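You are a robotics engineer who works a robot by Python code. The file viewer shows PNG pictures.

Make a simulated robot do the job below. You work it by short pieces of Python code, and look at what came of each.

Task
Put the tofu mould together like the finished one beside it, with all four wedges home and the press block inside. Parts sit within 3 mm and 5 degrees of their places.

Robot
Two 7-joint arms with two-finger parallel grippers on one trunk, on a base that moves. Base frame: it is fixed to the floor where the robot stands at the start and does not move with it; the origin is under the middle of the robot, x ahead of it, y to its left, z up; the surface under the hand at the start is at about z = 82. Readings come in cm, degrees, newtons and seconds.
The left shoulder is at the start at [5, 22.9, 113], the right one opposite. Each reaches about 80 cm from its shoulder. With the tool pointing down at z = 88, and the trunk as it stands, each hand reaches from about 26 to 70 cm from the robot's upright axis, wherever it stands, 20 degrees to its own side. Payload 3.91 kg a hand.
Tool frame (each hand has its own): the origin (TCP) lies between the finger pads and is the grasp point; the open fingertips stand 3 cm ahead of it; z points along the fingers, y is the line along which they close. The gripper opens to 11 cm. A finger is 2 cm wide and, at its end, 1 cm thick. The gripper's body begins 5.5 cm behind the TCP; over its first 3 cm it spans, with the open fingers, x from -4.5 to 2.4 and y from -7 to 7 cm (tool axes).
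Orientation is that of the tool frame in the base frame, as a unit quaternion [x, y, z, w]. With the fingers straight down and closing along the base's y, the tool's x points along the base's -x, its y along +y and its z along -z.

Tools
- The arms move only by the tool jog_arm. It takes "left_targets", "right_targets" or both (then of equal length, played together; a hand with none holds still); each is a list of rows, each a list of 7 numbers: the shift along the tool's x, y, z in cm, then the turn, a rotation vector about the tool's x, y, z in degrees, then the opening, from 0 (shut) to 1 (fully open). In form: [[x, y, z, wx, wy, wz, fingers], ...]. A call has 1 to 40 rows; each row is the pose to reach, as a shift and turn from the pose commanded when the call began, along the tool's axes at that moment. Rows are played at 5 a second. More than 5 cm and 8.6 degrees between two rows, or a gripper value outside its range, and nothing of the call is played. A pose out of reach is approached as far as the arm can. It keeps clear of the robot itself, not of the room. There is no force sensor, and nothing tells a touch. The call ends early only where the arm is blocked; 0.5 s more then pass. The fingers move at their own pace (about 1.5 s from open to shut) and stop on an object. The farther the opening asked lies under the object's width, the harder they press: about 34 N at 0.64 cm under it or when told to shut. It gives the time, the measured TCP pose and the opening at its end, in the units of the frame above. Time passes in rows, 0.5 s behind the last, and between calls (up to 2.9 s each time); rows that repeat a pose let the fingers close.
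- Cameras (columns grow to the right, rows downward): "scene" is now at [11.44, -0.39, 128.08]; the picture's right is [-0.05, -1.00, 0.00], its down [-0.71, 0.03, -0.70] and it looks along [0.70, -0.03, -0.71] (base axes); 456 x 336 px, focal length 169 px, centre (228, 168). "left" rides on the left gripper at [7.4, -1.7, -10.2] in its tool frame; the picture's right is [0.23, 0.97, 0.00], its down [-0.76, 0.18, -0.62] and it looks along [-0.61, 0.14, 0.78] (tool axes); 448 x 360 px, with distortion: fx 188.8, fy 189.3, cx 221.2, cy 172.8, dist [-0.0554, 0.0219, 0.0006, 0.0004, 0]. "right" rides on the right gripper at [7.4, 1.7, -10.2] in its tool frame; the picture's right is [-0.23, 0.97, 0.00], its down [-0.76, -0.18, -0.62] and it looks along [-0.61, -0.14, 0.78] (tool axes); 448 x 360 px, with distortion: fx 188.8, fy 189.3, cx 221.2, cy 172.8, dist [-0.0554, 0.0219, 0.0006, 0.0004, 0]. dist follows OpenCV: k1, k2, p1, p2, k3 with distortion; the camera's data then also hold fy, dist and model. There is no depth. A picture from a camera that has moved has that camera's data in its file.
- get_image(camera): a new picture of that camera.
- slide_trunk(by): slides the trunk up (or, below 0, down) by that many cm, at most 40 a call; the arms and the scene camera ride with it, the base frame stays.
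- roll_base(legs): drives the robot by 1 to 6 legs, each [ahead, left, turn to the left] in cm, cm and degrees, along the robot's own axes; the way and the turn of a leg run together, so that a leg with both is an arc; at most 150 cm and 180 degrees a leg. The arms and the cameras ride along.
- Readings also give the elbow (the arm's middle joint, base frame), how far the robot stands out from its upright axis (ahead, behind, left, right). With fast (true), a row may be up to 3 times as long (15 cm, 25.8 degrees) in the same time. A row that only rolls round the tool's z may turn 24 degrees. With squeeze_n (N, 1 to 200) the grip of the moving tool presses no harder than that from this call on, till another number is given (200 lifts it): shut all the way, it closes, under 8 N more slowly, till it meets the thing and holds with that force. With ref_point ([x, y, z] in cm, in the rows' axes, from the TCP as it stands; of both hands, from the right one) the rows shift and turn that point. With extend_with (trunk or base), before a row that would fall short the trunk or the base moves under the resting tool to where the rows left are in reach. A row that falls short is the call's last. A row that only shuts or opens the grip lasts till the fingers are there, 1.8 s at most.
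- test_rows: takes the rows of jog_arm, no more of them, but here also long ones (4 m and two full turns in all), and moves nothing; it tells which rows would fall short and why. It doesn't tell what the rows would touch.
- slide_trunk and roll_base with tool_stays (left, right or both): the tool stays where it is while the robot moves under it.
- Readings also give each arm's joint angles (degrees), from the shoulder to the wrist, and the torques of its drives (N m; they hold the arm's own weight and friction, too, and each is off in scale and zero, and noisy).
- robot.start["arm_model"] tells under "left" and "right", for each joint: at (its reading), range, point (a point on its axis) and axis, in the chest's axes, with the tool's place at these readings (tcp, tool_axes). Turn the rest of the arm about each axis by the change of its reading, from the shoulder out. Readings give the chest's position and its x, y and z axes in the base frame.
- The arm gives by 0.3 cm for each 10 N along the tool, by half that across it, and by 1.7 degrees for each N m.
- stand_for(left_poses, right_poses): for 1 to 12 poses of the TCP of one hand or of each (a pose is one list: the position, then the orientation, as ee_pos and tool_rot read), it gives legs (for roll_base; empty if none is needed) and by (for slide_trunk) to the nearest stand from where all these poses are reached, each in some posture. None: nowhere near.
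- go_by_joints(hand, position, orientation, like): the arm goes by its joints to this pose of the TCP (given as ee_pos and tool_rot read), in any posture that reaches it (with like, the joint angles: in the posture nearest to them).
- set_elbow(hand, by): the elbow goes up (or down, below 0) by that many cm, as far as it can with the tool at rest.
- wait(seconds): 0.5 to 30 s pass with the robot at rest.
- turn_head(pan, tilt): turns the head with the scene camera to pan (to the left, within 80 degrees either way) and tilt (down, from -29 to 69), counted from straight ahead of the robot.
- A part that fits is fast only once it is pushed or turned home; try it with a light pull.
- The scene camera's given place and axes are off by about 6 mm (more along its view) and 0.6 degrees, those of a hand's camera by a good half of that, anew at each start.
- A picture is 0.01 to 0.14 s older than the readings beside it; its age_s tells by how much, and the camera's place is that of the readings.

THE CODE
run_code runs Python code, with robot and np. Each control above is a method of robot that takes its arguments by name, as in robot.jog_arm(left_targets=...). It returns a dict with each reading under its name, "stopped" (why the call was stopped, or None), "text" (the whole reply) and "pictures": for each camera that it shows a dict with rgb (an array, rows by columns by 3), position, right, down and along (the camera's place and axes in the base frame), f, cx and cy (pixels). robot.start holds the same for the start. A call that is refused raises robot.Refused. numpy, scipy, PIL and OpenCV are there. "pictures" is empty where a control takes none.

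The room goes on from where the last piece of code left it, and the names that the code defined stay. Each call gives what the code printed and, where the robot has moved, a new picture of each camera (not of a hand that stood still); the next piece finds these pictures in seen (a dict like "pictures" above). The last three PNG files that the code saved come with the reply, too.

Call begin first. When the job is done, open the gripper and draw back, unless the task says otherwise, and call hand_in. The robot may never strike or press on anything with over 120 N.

Request:
begin()

```text
The code runs in /workdir/runs/start0.
time_s: 0.0
left_ee_pos: [41.14, 6.08, 113.28]
left_tool_rot: [0.0, 1.0, 0.0, 0.0]
left_opening: 10.99
left_joint angles: [104.6, 22.0, -72.5, 94.4, -73.7, 111.2, -102.4]
left_joint torques: [18.28, 0.72, 4.96, -0.99, 0.04, -0.04, 0.05]
left_elbow: [33.31, 32.52, 121.11]
right_ee_pos: [33.88, -24.25, 104.31]
right_tool_rot: [0.0, 1.0, -0.001, 0.0]
right_opening: 10.99
right_joint angles: [76.2, 59.0, -51.7, 127.4, 100.9, -115.2, 68.5]
right_joint torques: [10.16, 1.38, 4.46, -0.93, 0.12, -0.01, 0.11]
right_elbow: [22.15, -48.85, 110.21]
trunk travel left (down, up): [-35.0, 15.3]
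robot x, y, heading: [0.19, -0.08, 0.1]
stands out: [45.7, 29.5, 39.3, 55.6]
chest position: [0.15, 0.03, 113.03]
chest axes: [[1.0, 0.0, 0.0], [0.0, 1.0, 0.0], [0.0, 0.0, 1.0]]
head pan, tilt: [-2.6, 45.3]
at 0 s; pictures: scene, right, left
```

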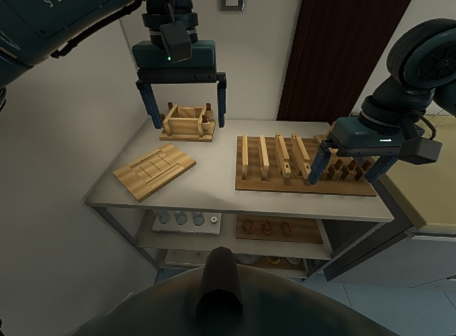

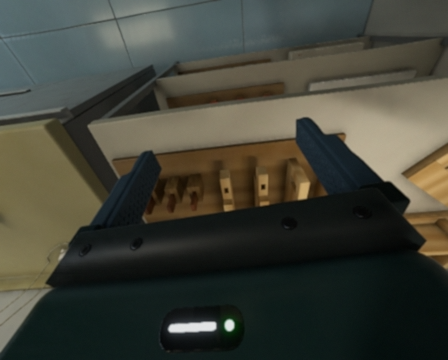

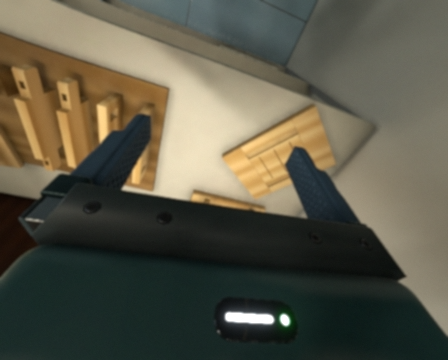

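```python
from PIL import Image
import cv2, json
print(robot.start.keys())
print(robot.start['arm_model'])
for k,v in robot.start['pictures'].items():
    print(k,{a:b for a,b in v.items() if a!='rgb'})
im=robot.start['pictures']['scene']['rgb']
Image.fromarray(im[80:230,80:400]).resize((1280,600),Image.BICUBIC).save('s.png')
print([m for m in dir(robot) if not m.startswith('_')])
import time
```

```text
dict_keys(['stopped', 'text', 'time_s', 'left_ee_pos', 'left_tool_rot', 'left_opening', 'left_joint angles', 'left_joint torques', 'left_elbow', 'right_ee_pos', 'right_tool_rot', 'right_opening', 'right_joint angles', 'right_joint torques', 'right_elbow', 'trunk travel left (down, up)', 'robot x, y, heading', 'stands out', 'chest position', 'chest axes', 'head pan, tilt', 'pictures', 'arm_model'])
{'left': {'at': [104.55, 22.0, -72.47, 94.42, -73.7, 111.21, -102.44], 'range': [[-66.0, 170.0], [-23.0, 147.0], [-147.0, 147.0], [2.0, 144.0], [-164.0, 164.0], [-115.0, 115.0], [-172.0, 172.0]], 'point': [[5.0, 16.46, 0.0], [5.0, 22.9, 0.0], [13.35, 26.38, 2.17], [33.36, 32.75, 7.98], [37.11, 24.62, 11.98], [41.2, 6.05, 19.38], [41.2, 6.04, 13.88]], 'axis': [[0.0, -1.0, 0.0], [-0.2512, 0.0, 0.9679], [-0.8974, -0.3746, -0.2329], [0.3488, -0.2793, -0.8946], [-0.2002, 0.9103, -0.3623], [0.9767, 0.2148, 0.0001], [-0.0002, 0.0004, 1.0]], 'slides': [False, False, False, False, False, False, False], 'tcp': [41.2, 6.04, 0.38], 'tool_axes': [[-1.0, 0.0006, -0.0002], [0.0006, 1.0, -0.0004], [0.0002, -0.0004, -1.0]]}, 'right': {'at': [76.24, 58.95, -51.74, 127.39, 100.86, -115.16, 68.49], 'range': [[-66.0, 170.0], [-23.0, 147.0], [-147.0, 147.0], [2.0, 144.0], [-164.0, 164.0], [-115.0, 115.0], [-172.0, 172.0]], 'point': [[5.0, -16.46, 0.0], [5.0, -22.9, 0.0], [9.66, -30.87, -1.14], [22.13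, -48.65, -2.92], [27.09, -41.43, 1.5], [33.86, -24.26, 10.18], [33.86, -24.26, 4.68]], 'axis': [[0.0, -1.0, 0.0], [-0.2378, 0.0, -0.9713], [0.501, -0.8567, -0.1227], [-0.3285, -0.3194, 0.8889], [0.332, 0.842, 0.4252], [0.9303, -0.3668, 0.0], [0.0, 0.0, -1.0]], 'slides': [False, False, False, False, False, False, False], 'tcp': [33.86, -24.26, -8.82], 'tool_axes': [[-1.0, 0.0001, 0.0], [0.0001, 1.0, 0.0], [0.0, 0.0, -1.0]]}}
scene {'position': array([ 11.44,  -0.39, 128.08]), 'right': array([-0.0451, -0.999 ,  0.    ]), 'down': array([-0.7102,  0.0321, -0.7032]), 'along': array([ 0.7025, -0.0317, -0.711 ]), 'f': 168.6, 'cx': 228.0, 'cy': 168.0, 'age_s': 0.09}
right {'position': array([ 26.42, -22.43, 114.37]), 'right': array([0.2264, 0.974 , 0.0015]), 'down': array([ 0.7609, -0.1778,  0.624 ]), 'along': array([ 0.6081, -0.1402, -0.7813]), 'f': 188.8, 'cx': 221.2, 'cy': 172.8, 'fy': 189.3, 'dist': array([-0.0554,  0.0219,  0.0006,  0.0004,  0.    ]), 'model': 'radial', 'age_s': 0.09}
left {'position': array([ 33.7 ,   4.24, 123.53]), 'right': array([-2.268e-01,  9.740e-01,  8.000e-04]), 'down': array([0.7622, 0.177 , 0.6227]), 'along': array([ 0.6063,  0.1419, -0.7825]), 'f': 188.8, 'cx': 221.2, 'cy': 172.8, 'fy': 189.3, 'dist': array([-0.0554,  0.0219,  0.0006,  0.0004,  0.    ]), 'model': 'radial', 'age_s': 0.093}
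['Refused', 'start']
at 0 s; pictures: s.png
```

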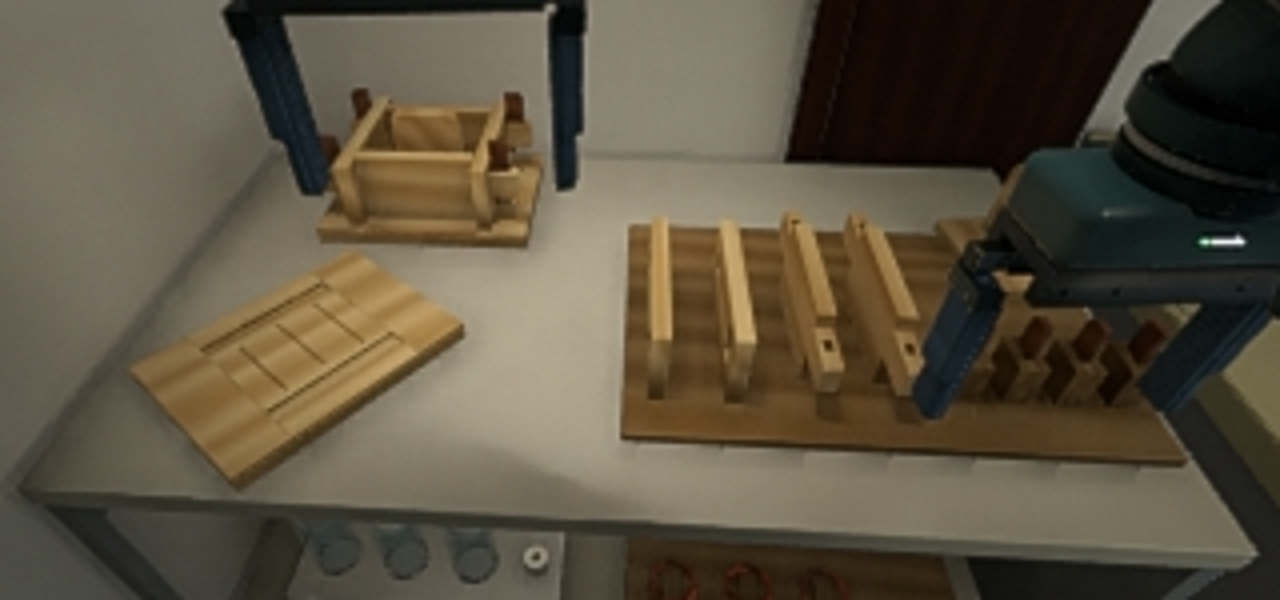

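```python
from scipy.spatial.transform import Rotation as Rot
np.set_printoptions(precision=2,suppress=True)
S={'r':robot.start}
def upd(r):
    S['r']=r
    return r
def pose(h):
    r=S['r']; return np.array(r[h+'_ee_pos'],float), Rot.from_quat(r[h+'_tool_rot'])
def ray(c,u,v):
    if 'dist' in c:
        K=np.array([[c['f'],0,c['cx']],[0,c['fy'],c['cy']],[0,0,1]])
        p=cv2.undistortPointsIter(np.array([[[u,v]]],float),K,np.array(c['dist'],float),None,None,(3,50,1e-9))[0,0]
    else:
        p=[(u-c['cx'])/c['f'],(v-c['cy'])/c['f']]
    d=c['right']*p[0]+c['down']*p[1]+c['along']
    return d/np.linalg.norm(d)
def onz(c,u,v,z):
    d=ray(c,u,v); t=(z-c['position'][2])/d[2]; return c['position']+t*d
def proj(c,P):
    P=np.atleast_2d(P)-c['position']
    x=P@c['right']; y=P@c['down']; z=P@c['along']
    x=x/z;y=y/z
    if 'dist' in c:
        k1,k2,p1,p2,k3=c['dist']; r2=x*x+y*y; k=1+k1*r2+k2*r2*r2
        x,y=x*k+2*p1*x*y+p2*(r2+2*x*x), y*k+p1*(r2+2*y*y)+2*p2*x*y
        return np.stack([c['f']*x+c['cx'],c['fy']*y+c['cy']],1)
    return np.stack([c['f']*x+c['cx'],c['f']*y+c['cy']],1)
c=robot.start['pictures']['scene']
for n,(u,v) in dict(tl=(85,203),tr=(393,219),bl=(152,118),br=(329,122),b1=(113,172),b2=(139,201),b3=(196,162),b4=(169,143),m1=(160,140),m2=(212,141),r1=(236,189),r2=(376,195),r3=(237,136)).items():
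    print(n,onz(c,u,v,82))
r=upd(robot.turn_head(pan=45,tilt=40))
print(r['text'])
g=robot.get_image(camera='scene'); print(g['text'])
Image.fromarray(g['pictures']['scene']['rgb']).resize((912,672),Image.BICUBIC).save('s.png')
r=upd(robot.turn_head(pan=0,tilt=45))
```

```text
tl [43.34 43.82 82.  ]
tr [ 33.57 -50.26  82.  ]
bl [97.05 37.13 82.  ]
br [ 88.6 -57.1  82. ]
b1 [56.81 40.8  82.  ]
b2 [43.33 26.86 82.  ]
b3 [60.9  10.14 82.  ]
b4 [73.99 23.39 82.  ]
m1 [76.47 27.98 82.  ]
m2 [74.63  4.07 82.  ]
r1 [46.75 -4.72 82.  ]
r2 [ 42.17 -50.94  82.  ]
r3 [78.05 -7.66 82.  ]
time_s: 1.6
left_ee_pos: [41.14, 6.08, 113.28]
left_tool_rot: [0.0, 1.0, 0.0, 0.0]
left_opening: 10.99
left_joint angles: [104.6, 22.0, -72.5, 94.4, -73.7, 111.2, -102.4]
left_joint torques: [18.14, 0.6, 5.16, -0.73, 0.07, -0.06, 0.04]
left_elbow: [33.31, 32.52, 121.11]
right_ee_pos: [33.88, -24.25, 104.31]
right_tool_rot: [0.0, 1.0, -0.001, 0.0]
right_opening: 10.99
right_joint angles: [76.2, 59.0, -51.7, 127.4, 100.9, -115.2, 68.5]
right_joint torques: [10.25, 1.26, 4.59, -0.95, 0.13, -0.04, 0.11]
right_elbow: [22.15, -48.85, 110.21]
trunk travel left (down, up): [-35.0, 15.3]
robot x, y, heading: [0.19, -0.08, 0.1]
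stands out: [45.7, 29.5, 39.3, 55.6]
chest position: [0.15, 0.03, 113.03]
chest axes: [[1.0, 0.0, 0.0], [0.0, 1.0, 0.0], [0.0, 0.0, 1.0]]
head pan, tilt: [45.1, 40.1]
taken
at 3 s; pictures: scene, s.png
```

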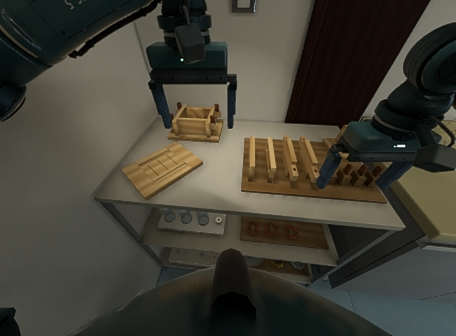

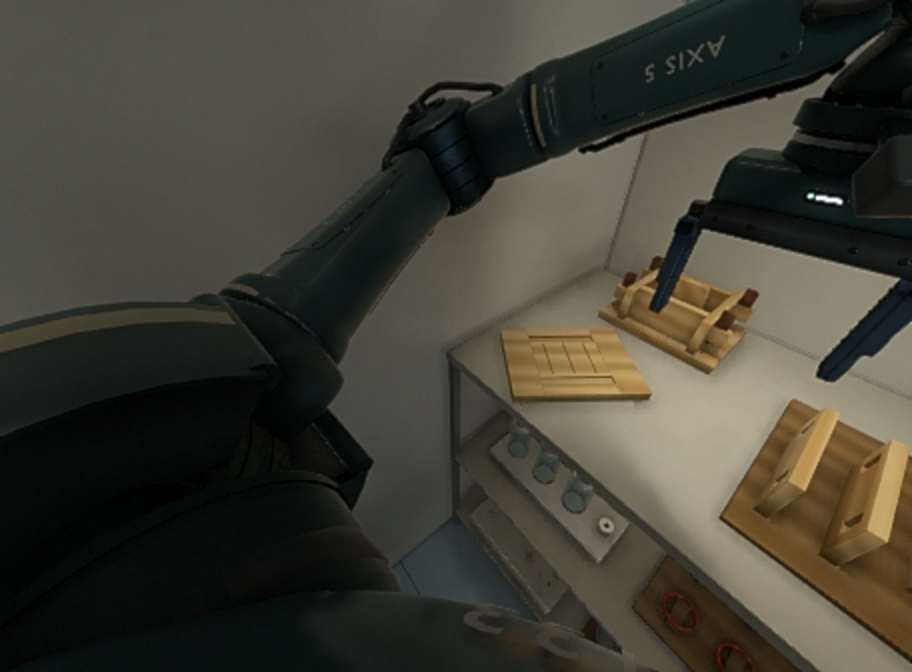

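```python
CMD={h:pose(h) for h in ('left','right')}
CMD['left']=(CMD['left'][0],Rot.from_quat([0,1,0,0])); CMD['right']=(CMD['right'][0],Rot.from_quat([0,1,0,0]))
GR={'left':1.0,'right':1.0}
DOWN=Rot.from_quat([0,1,0,0])
def Rz(a): return Rot.from_euler('z',a,degrees=True)
def Ry(a): return Rot.from_euler('y',a,degrees=True)
def Rx(a): return Rot.from_euler('x',a,degrees=True)
def ori(yaw=0,pitch=0,roll=0):
    # pitch>0: fingers lean forward (away from the camera side)
    return Rz(yaw)*Ry(-pitch)*Rx(roll)*DOWN
def sync(h):
    CMD[h]=pose(h)
def mkrows(h,way,step=4.0,astep=7.5,start=None):
    p0,R0=CMD[h] if start is None else start
    rows=[]; p,R,g=p0,R0,GR[h]
    for w in way:
        p1=p if w[0] is None else np.array(w[0],float); R1=R if w[1] is None else w[1]; g1=g if len(w)<3 or w[2] is None else w[2]
        st=w[3] if len(w)>3 else step
        rv=(R.inv()*R1).as_rotvec()
        n=max(1,int(np.ceil(np.linalg.norm(p1-p)/st-1e-6)),int(np.ceil(np.degrees(np.linalg.norm(rv))/astep-1e-6)))
        for i in range(1,n+1):
            s=i/n; pi=p+(p1-p)*s; Ri=R*Rot.from_rotvec(rv*s)
            rows.append((pi,Ri,g1))
        p,R,g=p1,R1,g1
    return rows
def rel(h,rows):
    p0,R0=CMD[h]
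    return [[float(x) for x in list(R0.inv().apply(p-p0))+list((R0.inv()*R).as_rotvec(degrees=True))+[g]] for p,R,g in rows]
def status(h):
    r=S['r']; p,R=pose(h); pc,Rc=CMD[h]
    print(h,'t',r['time_s'],'p',p,'dp',p-pc,'dr',(R*Rc.inv()).as_rotvec(degrees=True),'open',r[h+'_opening'],'elb',r[h+'_elbow'],'out',r['stands out'],'q',r[h+'_joint angles'],'stop',r['stopped'])
def go(h,way,step=4.0,astep=7.5,quiet=False,**kw):
    rows=mkrows(h,way,step,astep)
    while rows:
        ch,rows=rows[:40],rows[40:]
        r=upd(robot.jog_arm(**{h+'_targets':rel(h,ch)},**kw))
        CMD[h]=(ch[-1][0],ch[-1][1]); GR[h]=ch[-1][2]
        if r['stopped']:
            status(h); print(r['text']); sync(h); raise RuntimeError('stopped: '+str(r['stopped']))
    if not quiet: status(h)
    return r
def test(h,way):
    rows=mkrows(h,way,30,40)
    r=robot.test_rows(**{h+'_targets':rel(h,rows)}); print(r['text']); return r
PIC={}
def snap(cam,name=None,n=1):
    c=robot.get_image(camera=cam)['pictures'][cam]
    if n>1:
        a=c['rgb'].astype(float)
        for i in range(n-1): a+=robot.get_image(camera=cam)['pictures'][cam]['rgb']
        c=dict(c); c['rgb']=(a/n).round().astype(np.uint8)
    if name: PIC[name]=c
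    return c
def show(c,fn='a.png',box=None,k=3,gamma=1.0):
    im=c['rgb']
    if box is not None: im=im[box[1]:box[3],box[0]:box[2]]
    im=(255*(im/255.)**gamma).astype(np.uint8)
    im=cv2.resize(im,None,fx=k,fy=k,interpolation=cv2.INTER_CUBIC)
    Image.fromarray(im).save(fn)
test('left',[([62,14,108],ori(0,25))])
go('left',[([52,10,111],ori(0,12))])
go('left',[([66,14,106],ori(0,25))])
c=snap('left','m1'); show(c)
```

```text
every row is in reach
left t 4.1 p [ 51.88   9.93 111.06] dp [-0.12 -0.07  0.06] dr [ 0.14  0.18 -0.22] open 10.99 elb [32.39, 34.22, 122.41] out [55.1, 29.5, 40.7, 55.6] q [108.9, 25.5, -86.8, 84.2, -84.2, 97.0, -120.9] stop None
left t 5.6 p [ 66.    13.89 106.13] dp [ 0.   -0.11  0.13] dr [ 0.25  0.04 -0.06] open 10.99 elb [34.18, 31.61, 119.07] out [68.1, 29.5, 38.2, 55.6] q [102.2, 20.4, -92.1, 60.6, -97.5, 78.6, -138.9] stop None
at 6 s; pictures: scene, left, a.png
```

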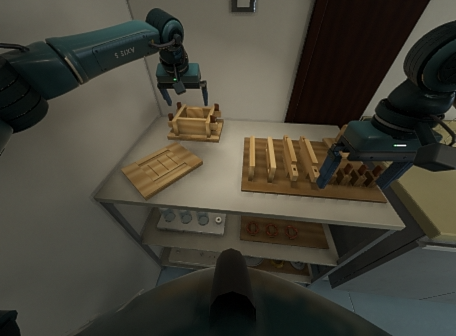

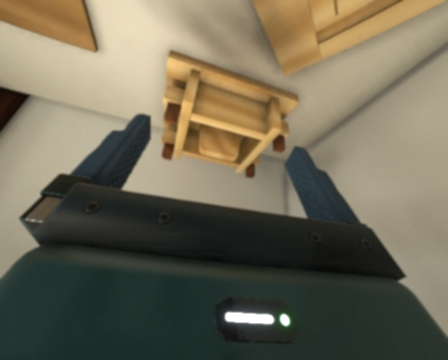

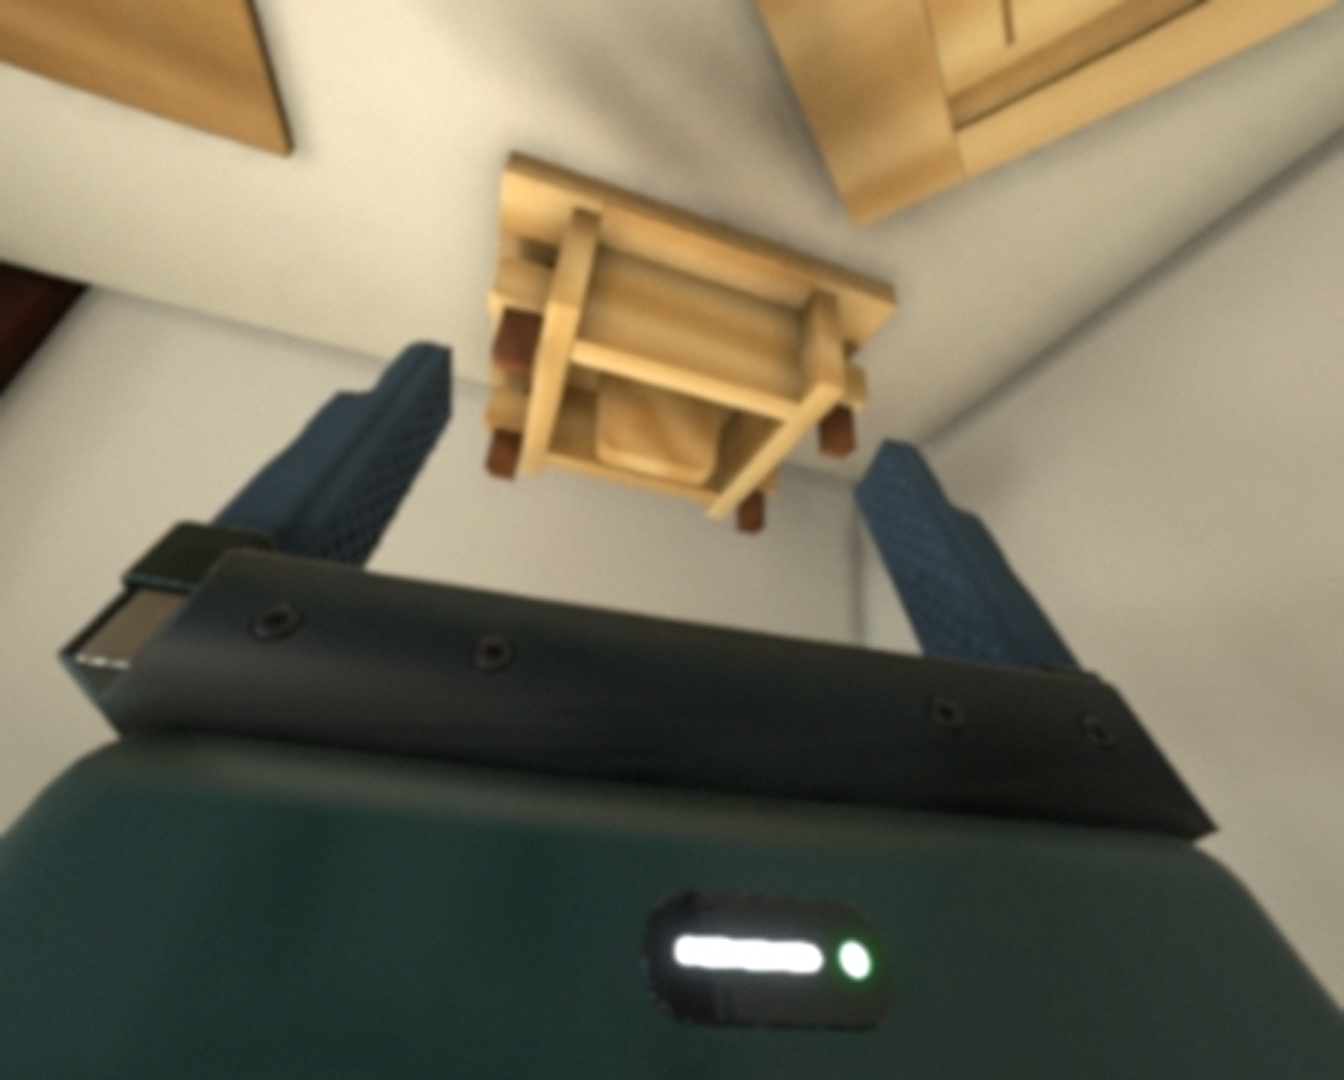

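```python
test('left',[([76,16,106],ori(0,15))])
go('left',[([75,16,106],ori(0,12))])
c=snap('left','m2'); show(c,'a.png',box=(100,0,380,210),k=4)
test('right',[([50,-25,108],ori(0,10))])
go('right',[([40,-25,108],ori(0,5)),([52,-25,106],ori(0,10))])
c=snap('right','r1'); show(c,'b.png',box=(0,0,448,240),k=3)
c=snap('scene','s1'); show(c,'c.png',box=(220,100,420,220),k=6)
```

```text
left hand would fall short: row 1 (row 1: the arm is stretched; short by 5.1 cm and 5.0 degrees; no clear posture reaches the last pose from here; it does with the base 10.0 cm ahead and 0.0 to the left and the trunk moved by 15.0; with extend_with the robot looks for a place from which the rows are in reach)
left t 6.8 p [ 70.48  14.74 106.11] dp [-4.52 -1.26  0.11] dr [-0.11 -6.42 -0.01] open 10.99 elb [35.31, 19.85, 118.68] out [72.9, 29.5, 29.5, 55.6] q [100.6, -2.1, -89.8, 11.1, -91.8, 82.5, -166.7] stop None
every row is in reach
right t 8.5 p [ 52.05 -24.91 106.06] dp [0.05 0.09 0.06] dr [0.11 0.36 0.01] open 10.99 elb [27.82, -43.97, 115.32] out [72.9, 29.5, 29.5, 51.0] q [93.6, 46.5, -74.2, 91.6, 86.2, -101.5, 44.2] stop None
at 8 s; pictures: scene, right, left, a.png, b.png, c.png
```

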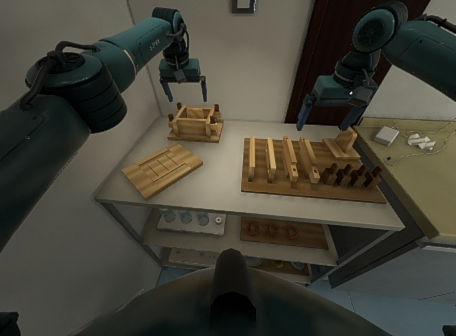

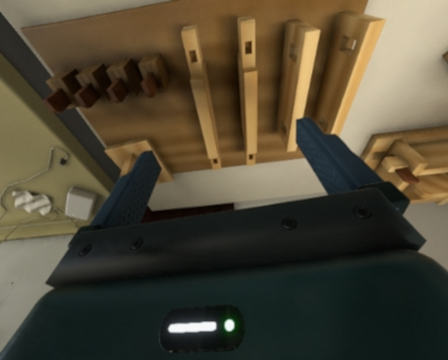

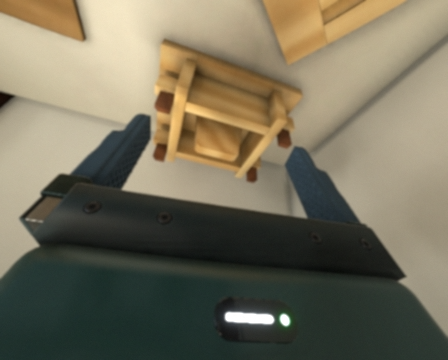

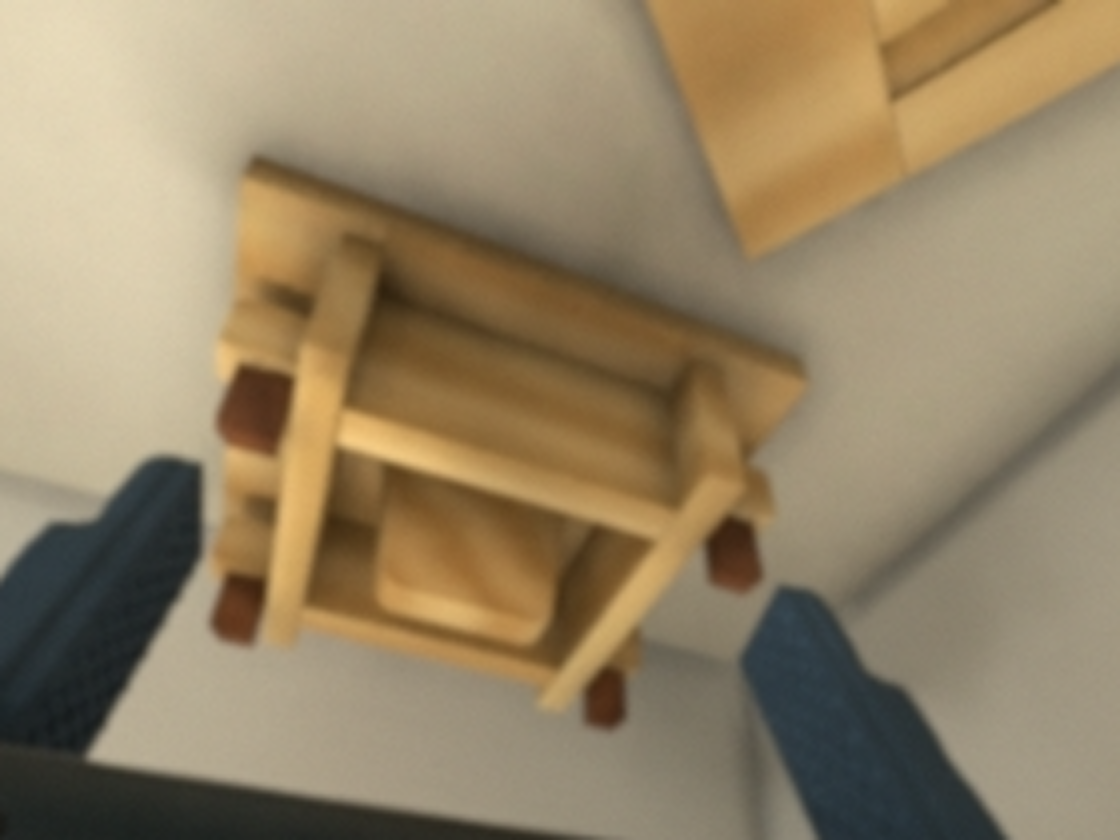

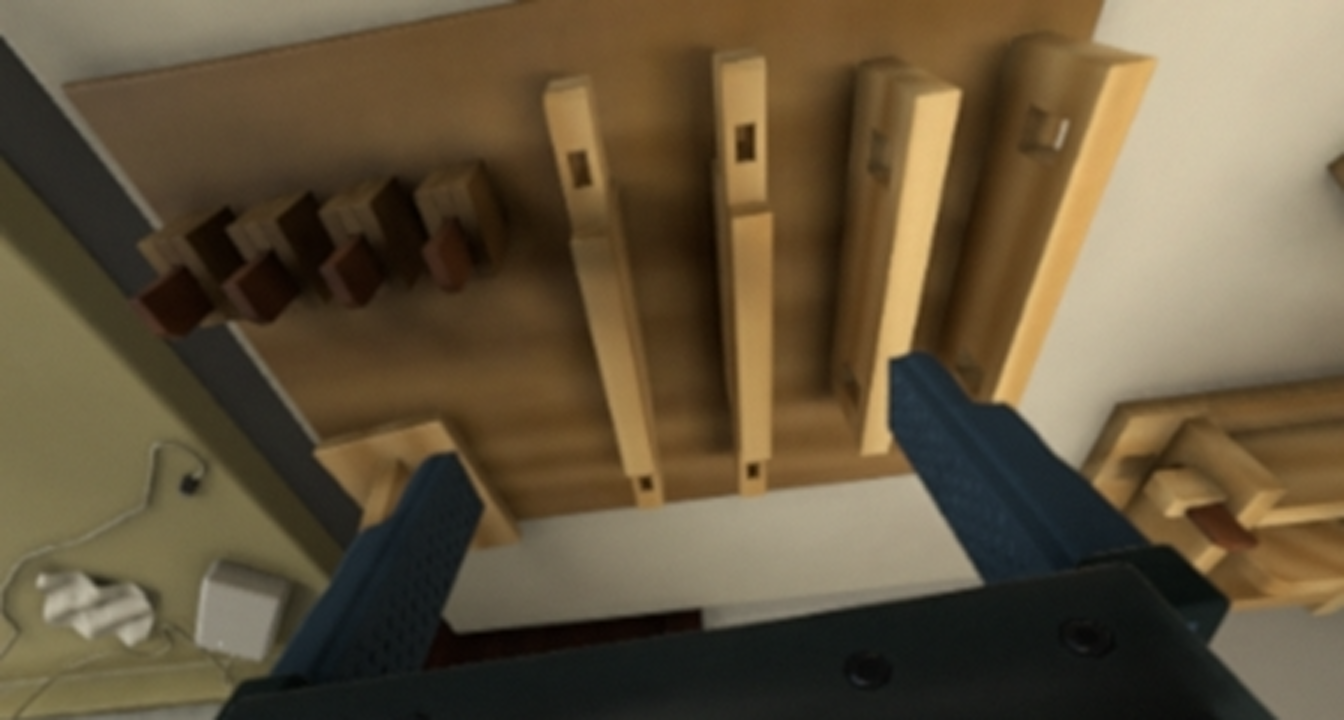

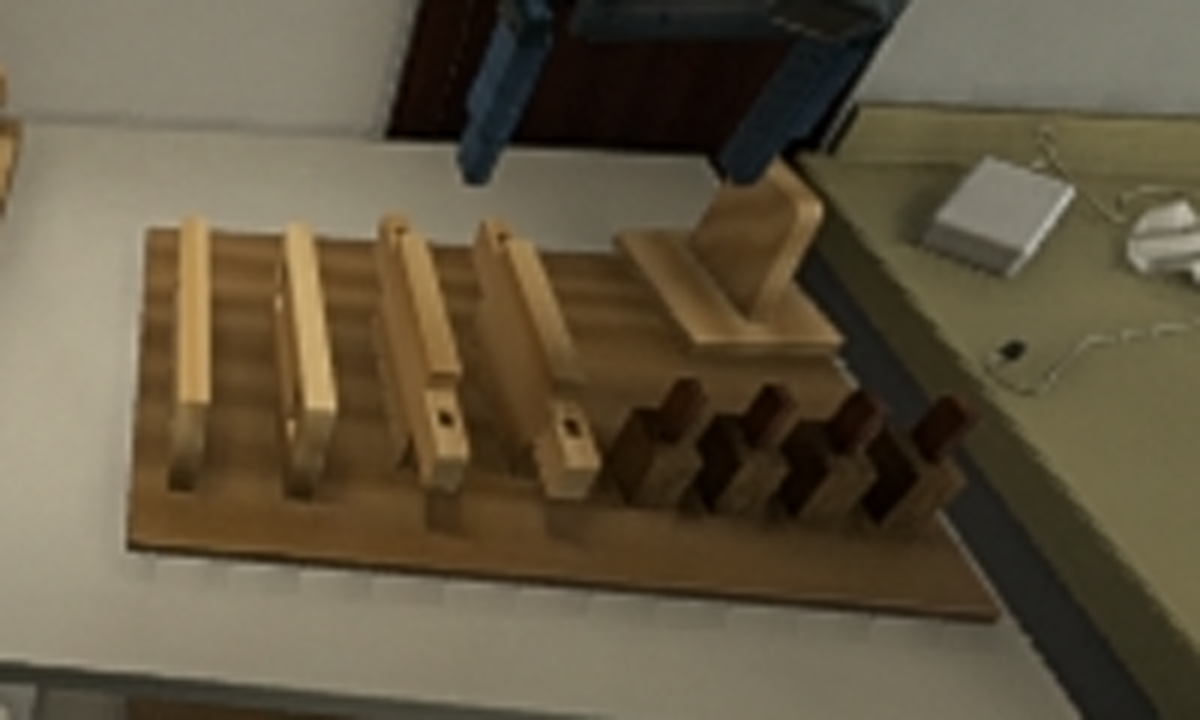

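```python
AM=robot.start['arm_model']
def fk(h,q,chest=None):
    m=AM[h]; R=Rot.identity(); t=np.zeros(3); pts=[]
    for i in range(7):
        p=np.array(m['point'][i]); a=np.array(m['axis'][i])
        pts.append(R.apply(p)+t)
        Ri=Rot.from_rotvec(a/np.linalg.norm(a)*np.radians(q[i]-m['at'][i]))
        t=R.apply(p-Ri.apply(p))+t; R=R*Ri
    tcp=R.apply(m['tcp'])+t; Rt=R*Rot.from_matrix(np.array(m['tool_axes']).T)
    if chest is None: chest=(np.array(S['r']['chest position']),Rot.from_matrix(np.array(S['r']['chest axes']).T))
    cp,cR=chest
    return cR.apply(tcp)+cp, cR*Rt, cR.apply(np.array(pts))+cp
for h in ('left','right'):
    p,R,pts=fk(h,S['r'][h+'_joint angles']); print(p,pose(h)[0],(R*pose(h)[1].inv()).as_rotvec(degrees=True),pts[3])
sync('left')
r=upd(robot.jog_arm(left_targets=[[0,0,0,0,0,0,1]])); print(r['text'][:400]); sync('left')
go('left',[([70,14,109],ori(0,45))])
```

```text
[ 70.64  14.82 106.07] [ 70.47  14.69 106.09] [ 0.13 -0.05 -0.  ] [ 35.56  20.33 118.86]
[ 52.14 -25.02 105.98] [ 52.05 -24.91 106.06] [-0.04  0.08 -0.04] [ 27.77 -44.1  115.18]
time_s: 8.8
left_ee_pos: [70.48, 14.7, 106.07]
left_tool_rot: [0.0, 0.987, -0.001, 0.159]
left_opening: 10.99
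left_joint angles: [100.7, -1.0, -92.9, 13.4, -89.0, 81.9, -165.5]
left_joint torques: [25.37, 0.59, 1.7, -0.5, -0.01, -0.25, 0.02]
left_elbow: [35.28, 20.18, 118.78]
right_ee_pos: [52.01, -24.9, 106.06]
right_tool_rot: [0.001, 0.996, 0.001, 0.086]
right_opening: 10.99
right_joint angles: 
left t 10.2 p [ 70.13  14.16 108.99] dp [ 0.13  0.16 -0.01] dr [-0.17 -0.03 -0.19] open 10.99 elb [33.61, 33.17, 119.5] out [73.0, 29.5, 39.9, 51.1] q [102.8, 23.3, -95.3, 66.6, -112.1, 62.5, -129.8] stop None
at 10 s; pictures: scene, left
```

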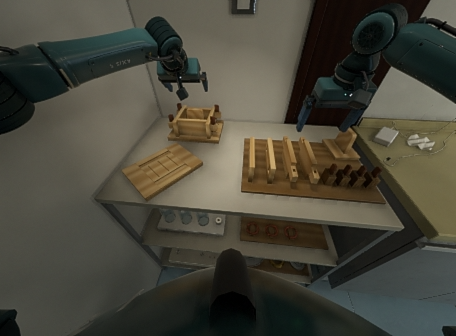

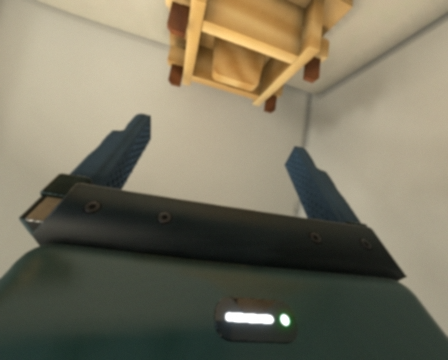

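```python
r=upd(robot.set_elbow(hand='left',by=-10)); status('left')
r=upd(robot.set_elbow(hand='left',by=-8)); status('left')
```

```text
left t 11.6 p [ 70.16  14.13 108.83] dp [ 0.16  0.13 -0.17] dr [-0.12  0.23 -0.3 ] open 10.99 elb [34.92, 30.57, 109.74] out [73.0, 29.5, 38.0, 51.1] q [80.4, 17.2, -52.8, 66.5, -141.6, 80.4, -144.1] stop None
left t 12.8 p [ 70.27  14.16 109.05] dp [0.27 0.16 0.05] dr [-0.17  0.08 -0.19] open 10.99 elb [34.58, 25.42, 104.87] out [73.0, 29.5, 31.7, 51.1] q [71.0, 5.8, -27.4, 66.4, -163.3, 87.7, -157.8] stop None
at 13 s; pictures: scene
```

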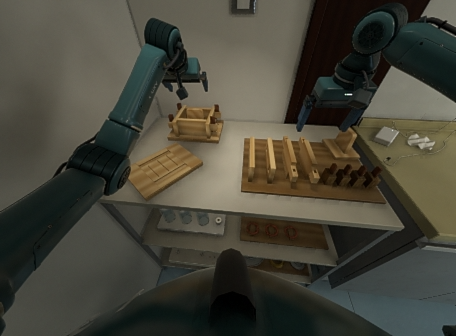

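```python
from scipy.optimize import least_squares
def ik(h,p,R,q0,chest=None,w=0.01):
    lo,hi=np.array(AM[h]['range']).T
    q0=np.clip(np.array(q0,float),lo+1,hi-1)
    def f(q):
        pp,RR,_=fk(h,q,chest)
        return np.r_[pp-p,(RR*R.inv()).as_rotvec(degrees=True)*0.5,w*(q-q0)]
    s=least_squares(f,q0,bounds=(lo+0.5,hi-0.5))
    return s.x,np.linalg.norm(s.fun[:6])
def jpath(h,q0,q1,n=8):
    for s in np.linspace(0,1,n+1):
        q=np.array(q0)*(1-s)+np.array(q1)*s; p,R,pts=fk(h,q)
        print(round(s,2),'tcp',p,'z',R.apply([0,0,1]),'cam',p+R.apply([7.4,0,-10.2]),'elb',pts[3],'wr',pts[5])
q,e=ik('left',np.array([42,4,106.]),ori(-25,65),[10,5,-30,110,10,-40,10]); print(q,e)
jpath('left',S['r']['left_joint angles'],q)
```

```text
[ 26.73  -1.28 -30.56 140.44   2.28 -99.48  12.8 ] 0.028866529036426752
0.0 tcp [ 70.14  14.31 108.85] z [ 0.71 -0.   -0.71] cam [ 57.7   14.37 110.85] elb [ 34.81  25.22 104.78] wr [ 56.73  14.4  122.3 ]
0.12 tcp [ 68.28   2.26 113.17] z [ 0.76 -0.53 -0.39] cam [ 55.94   4.64 112.2 ] elb [ 33.89  24.73 101.92] wr [ 53.92  12.26 120.57]
0.25 tcp [ 61.96  -4.63 120.69] z [ 0.59 -0.8   0.09] cam [ 50.14  -0.9  118.41] elb [32.69 24.24 99.17] wr [ 50.68  10.57 119.01]
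0.38 tcp [ 55.24  -4.22 128.13] z [ 0.43 -0.72  0.55] cam [ 44.27   1.34 125.4 ] elb [31.22 23.75 96.55] wr [ 47.09   9.38 117.67]
0.5 tcp [ 51.6    1.29 131.9 ] z [ 0.44 -0.39  0.81] cam [ 42.25   8.8  128.01] elb [29.49 23.25 94.09] wr [ 43.22   8.71 116.54]
0.62 tcp [ 51.44   7.15 130.06] z [ 0.65 -0.08  0.76] cam [ 43.69  15.03 124.01] elb [27.53 22.76 91.81] wr [ 39.14   8.58 115.65]
0.75 tcp [ 52.01   9.37 123.3 ] z [0.9  0.02 0.44] cam [ 44.19  15.77 115.77] elb [25.36 22.27 89.74] wr [ 34.94   8.98 114.95]
0.88 tcp [ 49.51   7.36 114.3 ] z [ 0.99 -0.13 -0.01] cam [ 39.85  12.31 107.91] elb [22.99 21.78 87.89] wr [ 30.68   9.89 114.42]
1.0 tcp [ 42.01   4.   105.98] z [ 0.82 -0.38 -0.42] cam [ 30.8    9.23 103.58] elb [20.45 21.29 86.29] wr [ 26.4   11.27 114.01]
at 13 s; pictures: none, as the robot has not moved
```

```python
def gj(h,p,R,like=None):
    kw={} if like is None else dict(like=[float(x) for x in like])
    r=upd(robot.go_by_joints(hand=h,position=[float(x) for x in p],orientation=[float(x) for x in R.as_quat()],**kw))
    CMD[h]=(np.array(p,float),R); status(h); return r
def go(h,way,step=4.0,astep=7.5,quiet=False,**kw):
    rows=mkrows(h,way,step,astep)
    while rows:
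        ch,rows=rows[:40],rows[40:]
        r=upd(robot.jog_arm(**{h+'_targets':rel(h,ch)},**kw))
        CMD[h]=(ch[-1][0],ch[-1][1]); GR[h]=ch[-1][2]
        p,R=pose(h)
        if r['stopped'] or np.linalg.norm(p-CMD[h][0])>1.0 or np.degrees((R*CMD[h][1].inv()).magnitude())>3 or 'short' in r['text']:
            status(h); print(r['text']); sync(h); raise RuntimeError('stopped or short: '+str(r['stopped']))
    if not quiet: status(h)
    return r
gj('left',[42,4,106],ori(-25,65),q)
test('right',[([36,-22,108],ori(0,-20))])
go('right',[([40,-22,108],ori(0,-15))])
```

```text
left t 17.7 p [ 42.03   3.94 105.97] dp [ 0.03 -0.06 -0.03] dr [-0.17 -0.29  0.01] open 10.99 elb [29.72, 40.31, 106.44] out [55.4, 29.5, 46.7, 51.1] q [72.2, 37.3, -72.5, 140.7, 23.5, -83.8, 70.5] stop None
every row is in reach
right t 19.0 p [ 39.9  -22.13 107.77] dp [-0.1  -0.13 -0.23] dr [-0.01 -0.41 -0.11] open 10.99 elb [25.82, -44.77, 120.73] out [50.1, 29.5, 46.7, 51.2] q [109.2, 48.7, -92.2, 101.6, 117.4, -107.8, 56.9] stop None
at 19 s; pictures: scene, right, left
```

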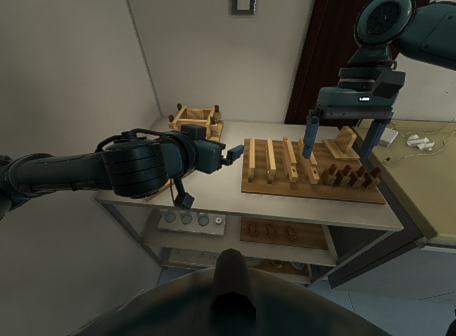

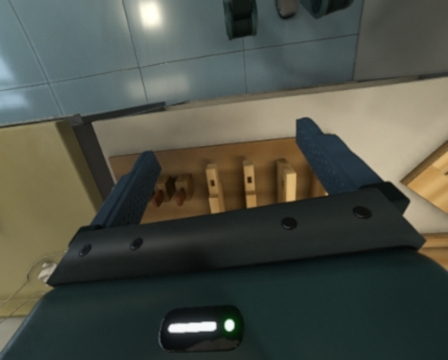

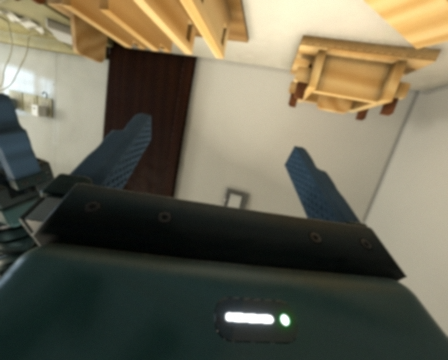

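```python
print(S['r']['left_joint torques'])
r=upd(robot.set_elbow(hand='left',by=-8)); status('left'); print(r['text'][:200], r['left_joint torques'])
r=upd(robot.turn_head(pan=60,tilt=55))
c=snap('scene','wall'); show(c,'a.png',k=2,gamma=0.7)
```

```text
[14.19, 1.09, 4.97, 0.78, -0.57, 0.14, 0.02]
left t 20.0 p [ 42.02   3.97 105.98] dp [ 0.02 -0.03 -0.02] dr [-0.06  0.21  0.  ] open 10.99 elb [28.43, 36.94, 98.96] out [50.2, 29.5, 44.1, 51.1] q [56.0, 30.5, -56.4, 140.5, 20.6, -90.1, 55.6] stop None
time_s: 20.0
left_ee_pos: [42.02, 3.97, 105.98]
left_tool_rot: [0.182, 0.824, -0.117, 0.523]
left_opening: 10.99
left_joint angles: [56.0, 30.5, -56.4, 140.5, 20.6, -90.1, 55.6]
left_joint torques: [1 [14.59, 0.88, 3.98, 1.07, -0.57, 0.36, 0.08]
at 22 s; pictures: scene, a.png
```

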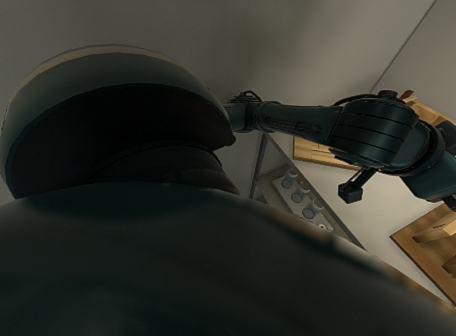

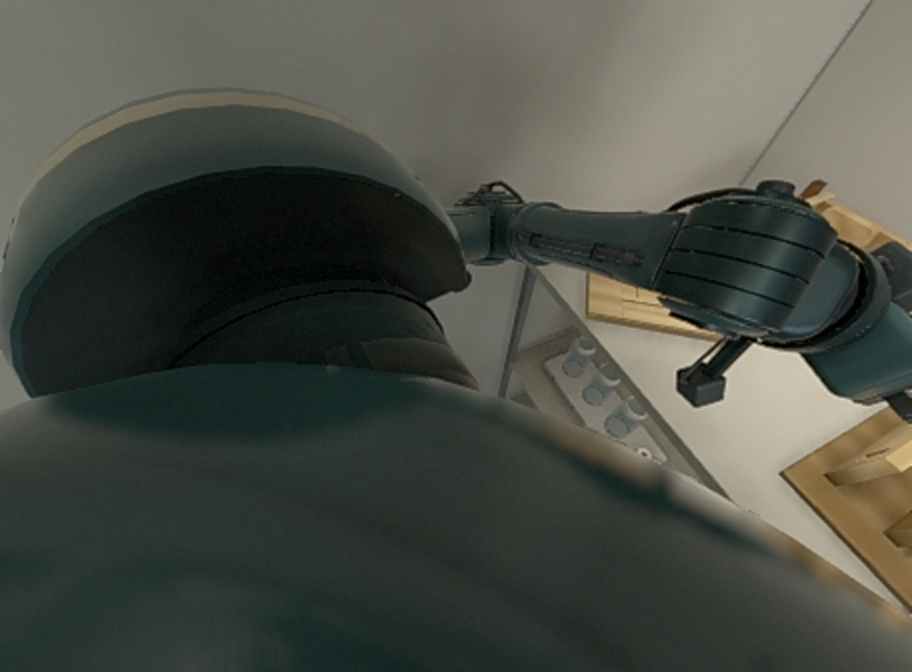

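```python
r=upd(robot.set_elbow(hand='left',by=-12)); status('left')
r=upd(robot.turn_head(pan=40,tilt=40))
c=snap('scene','wall'); show(c,'a.png',k=2,gamma=0.7)
c=snap('right','base'); show(c,'b.png',box=(0,0,448,200),k=3,gamma=0.7)
print(onz(c,240,38,8),onz(c,320,14,8),onz(c,286,18,4))
```

```text
left t 23.0 p [ 42.     3.94 106.  ] dp [ 0.   -0.06  0.  ] dr [-0.02  0.36  0.01] open 10.99 elb [21.48, 23.55, 87.32] out [50.2, 29.5, 30.2, 51.1] q [28.7, 2.9, -32.3, 140.5, 4.8, -98.9, 17.6] stop None
[ 12.8  -12.69   8.  ] [11.79 25.67  8.  ] [ 8.81 11.23  4.  ]
at 24 s; pictures: scene, a.png, b.png
```

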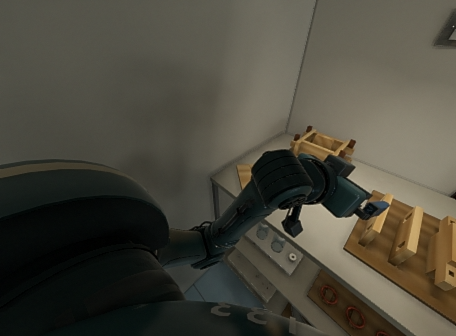

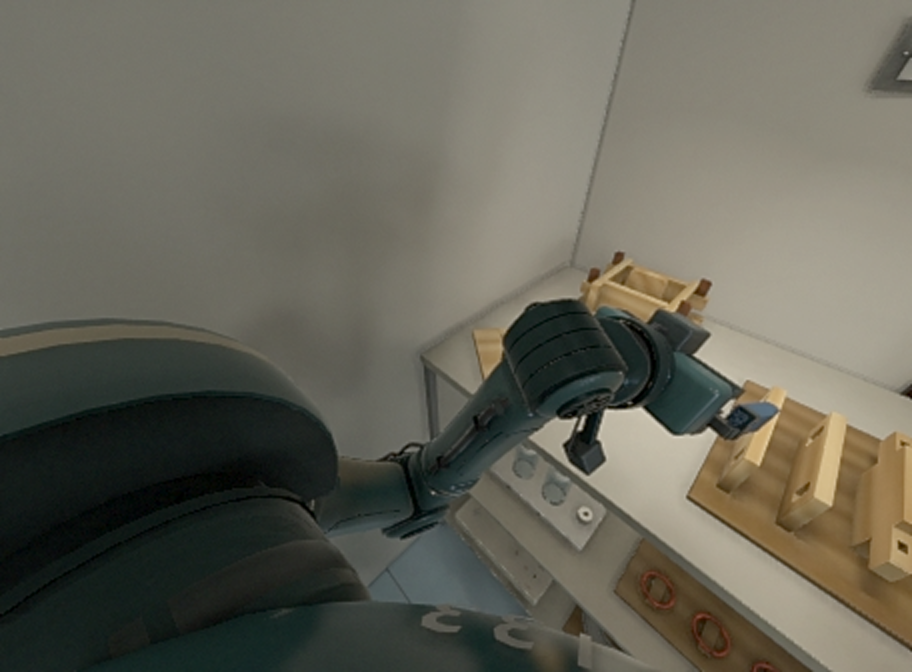

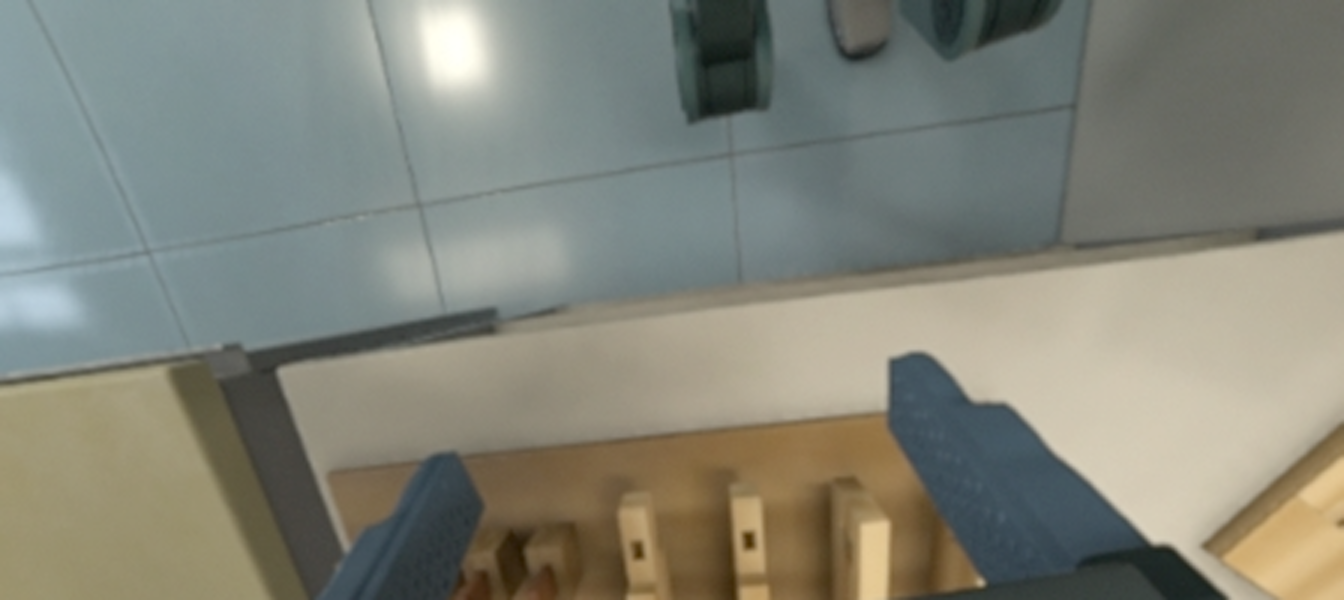

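```python
c=PIC['base']
print('wall',onz(c,1088/3,3/3,0),onz(c,1062/3,240/3,0))
print('table edge',onz(c,280/3,368/3,82),onz(c,1340/3,233/3,82))
go('right',[([38,-20,108],ori(0,-32))])
c=snap('right','base2'); show(c,'b.png',box=(0,0,448,200),k=3,gamma=0.7)
```

```text
wall [ 9.78 48.77 -0.  ] [44.76 46.59  0.  ]
table edge [ 34.94 -49.93  82.  ] [41.26 15.37 82.  ]
right t 25.3 p [ 38.13 -20.05 107.86] dp [ 0.13 -0.05 -0.14] dr [ 0.08 -0.09 -0.14] open 10.99 elb [27.87, -41.93, 122.37] out [53.9, 29.5, 30.4, 48.9] q [112.2, 41.8, -101.9, 94.3, 132.8, -111.2, 56.5] stop None
at 25 s; pictures: scene, right, b.png
```

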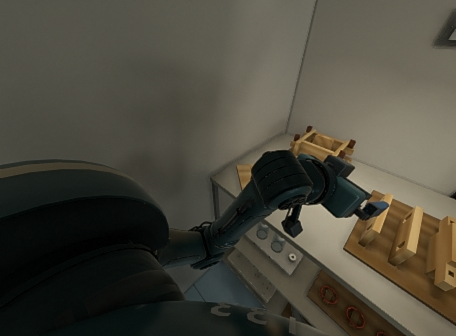

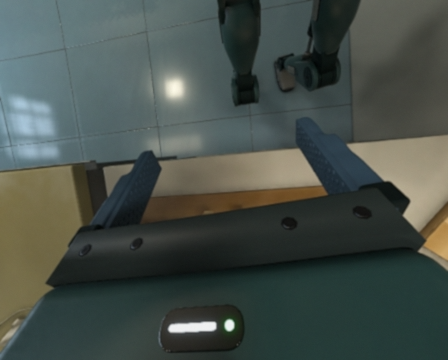

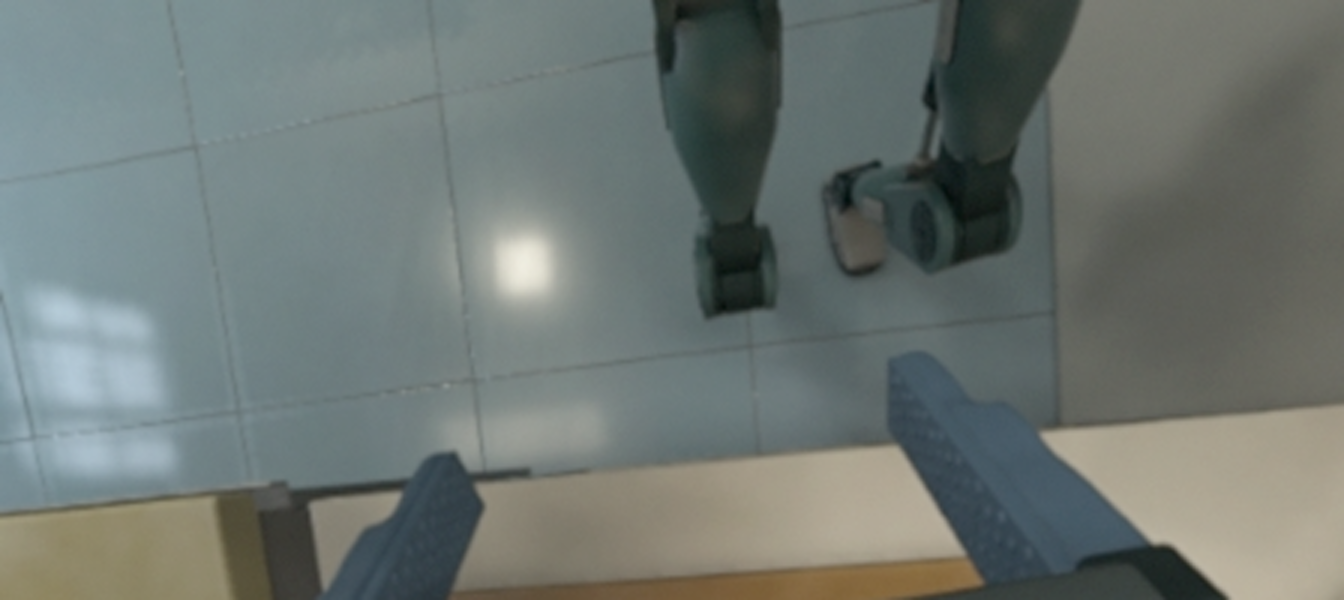

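```python
go('right',[([42,-24,108],ori(0,0))])
r=upd(robot.roll_base(legs=[[5,4,0],[0,0,35]])); print(r['text'])
sync('left'); sync('right')
r=upd(robot.turn_head(pan=-25,tilt=45))
```

```text
right t 26.8 p [ 42.   -24.12 107.86] dp [ 0.   -0.12 -0.14] dr [0.   0.11 0.  ] open 10.99 elb [22.82, -46.78, 122.54] out [47.6, 29.5, 30.4, 53.3] q [117.7, 53.8, -99.9, 107.2, 109.3, -97.2, 53.3] stop None
time_s: 29.3
left_ee_pos: [37.2, 31.32, 106.06]
left_tool_rot: [-0.074, 0.84, 0.045, 0.535]
left_opening: 10.99
left_joint angles: [28.6, 3.2, -32.5, 140.6, 4.7, -98.7, 17.8]
left_joint torques: [11.59, -1.17, 1.47, 1.85, -0.17, 0.51, 0.08]
left_elbow: [9.01, 35.44, 87.09]
right_ee_pos: [53.37, 8.46, 107.95]
right_tool_rot: [-0.3, 0.954, -0.001, -0.001]
right_opening: 10.99
right_joint angles: [117.7, 53.7, -99.9, 107.1, 109.4, -97.3, 53.3]
right_joint torques: [11.85, -1.77, 5.36, -1.8, 0.08, -0.01, 0.11]
right_elbow: [50.6, -21.42, 122.36]
trunk travel left (down, up): [-35.5, 14.8]
robot x, y, heading: [5.12, 4.11, 34.7]
stands out: [47.6, 29.5, 30.4, 53.2]
chest position: [4.98, 4.03, 113.42]
chest axes: [[0.8199, 0.5726, -0.0001], [-0.5726, 0.8199, -0.0004], [-0.0001, 0.0004, 1.0]]
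head pan, tilt: [40.0, 40.0]
at 31 s; pictures: scene, right, left
```

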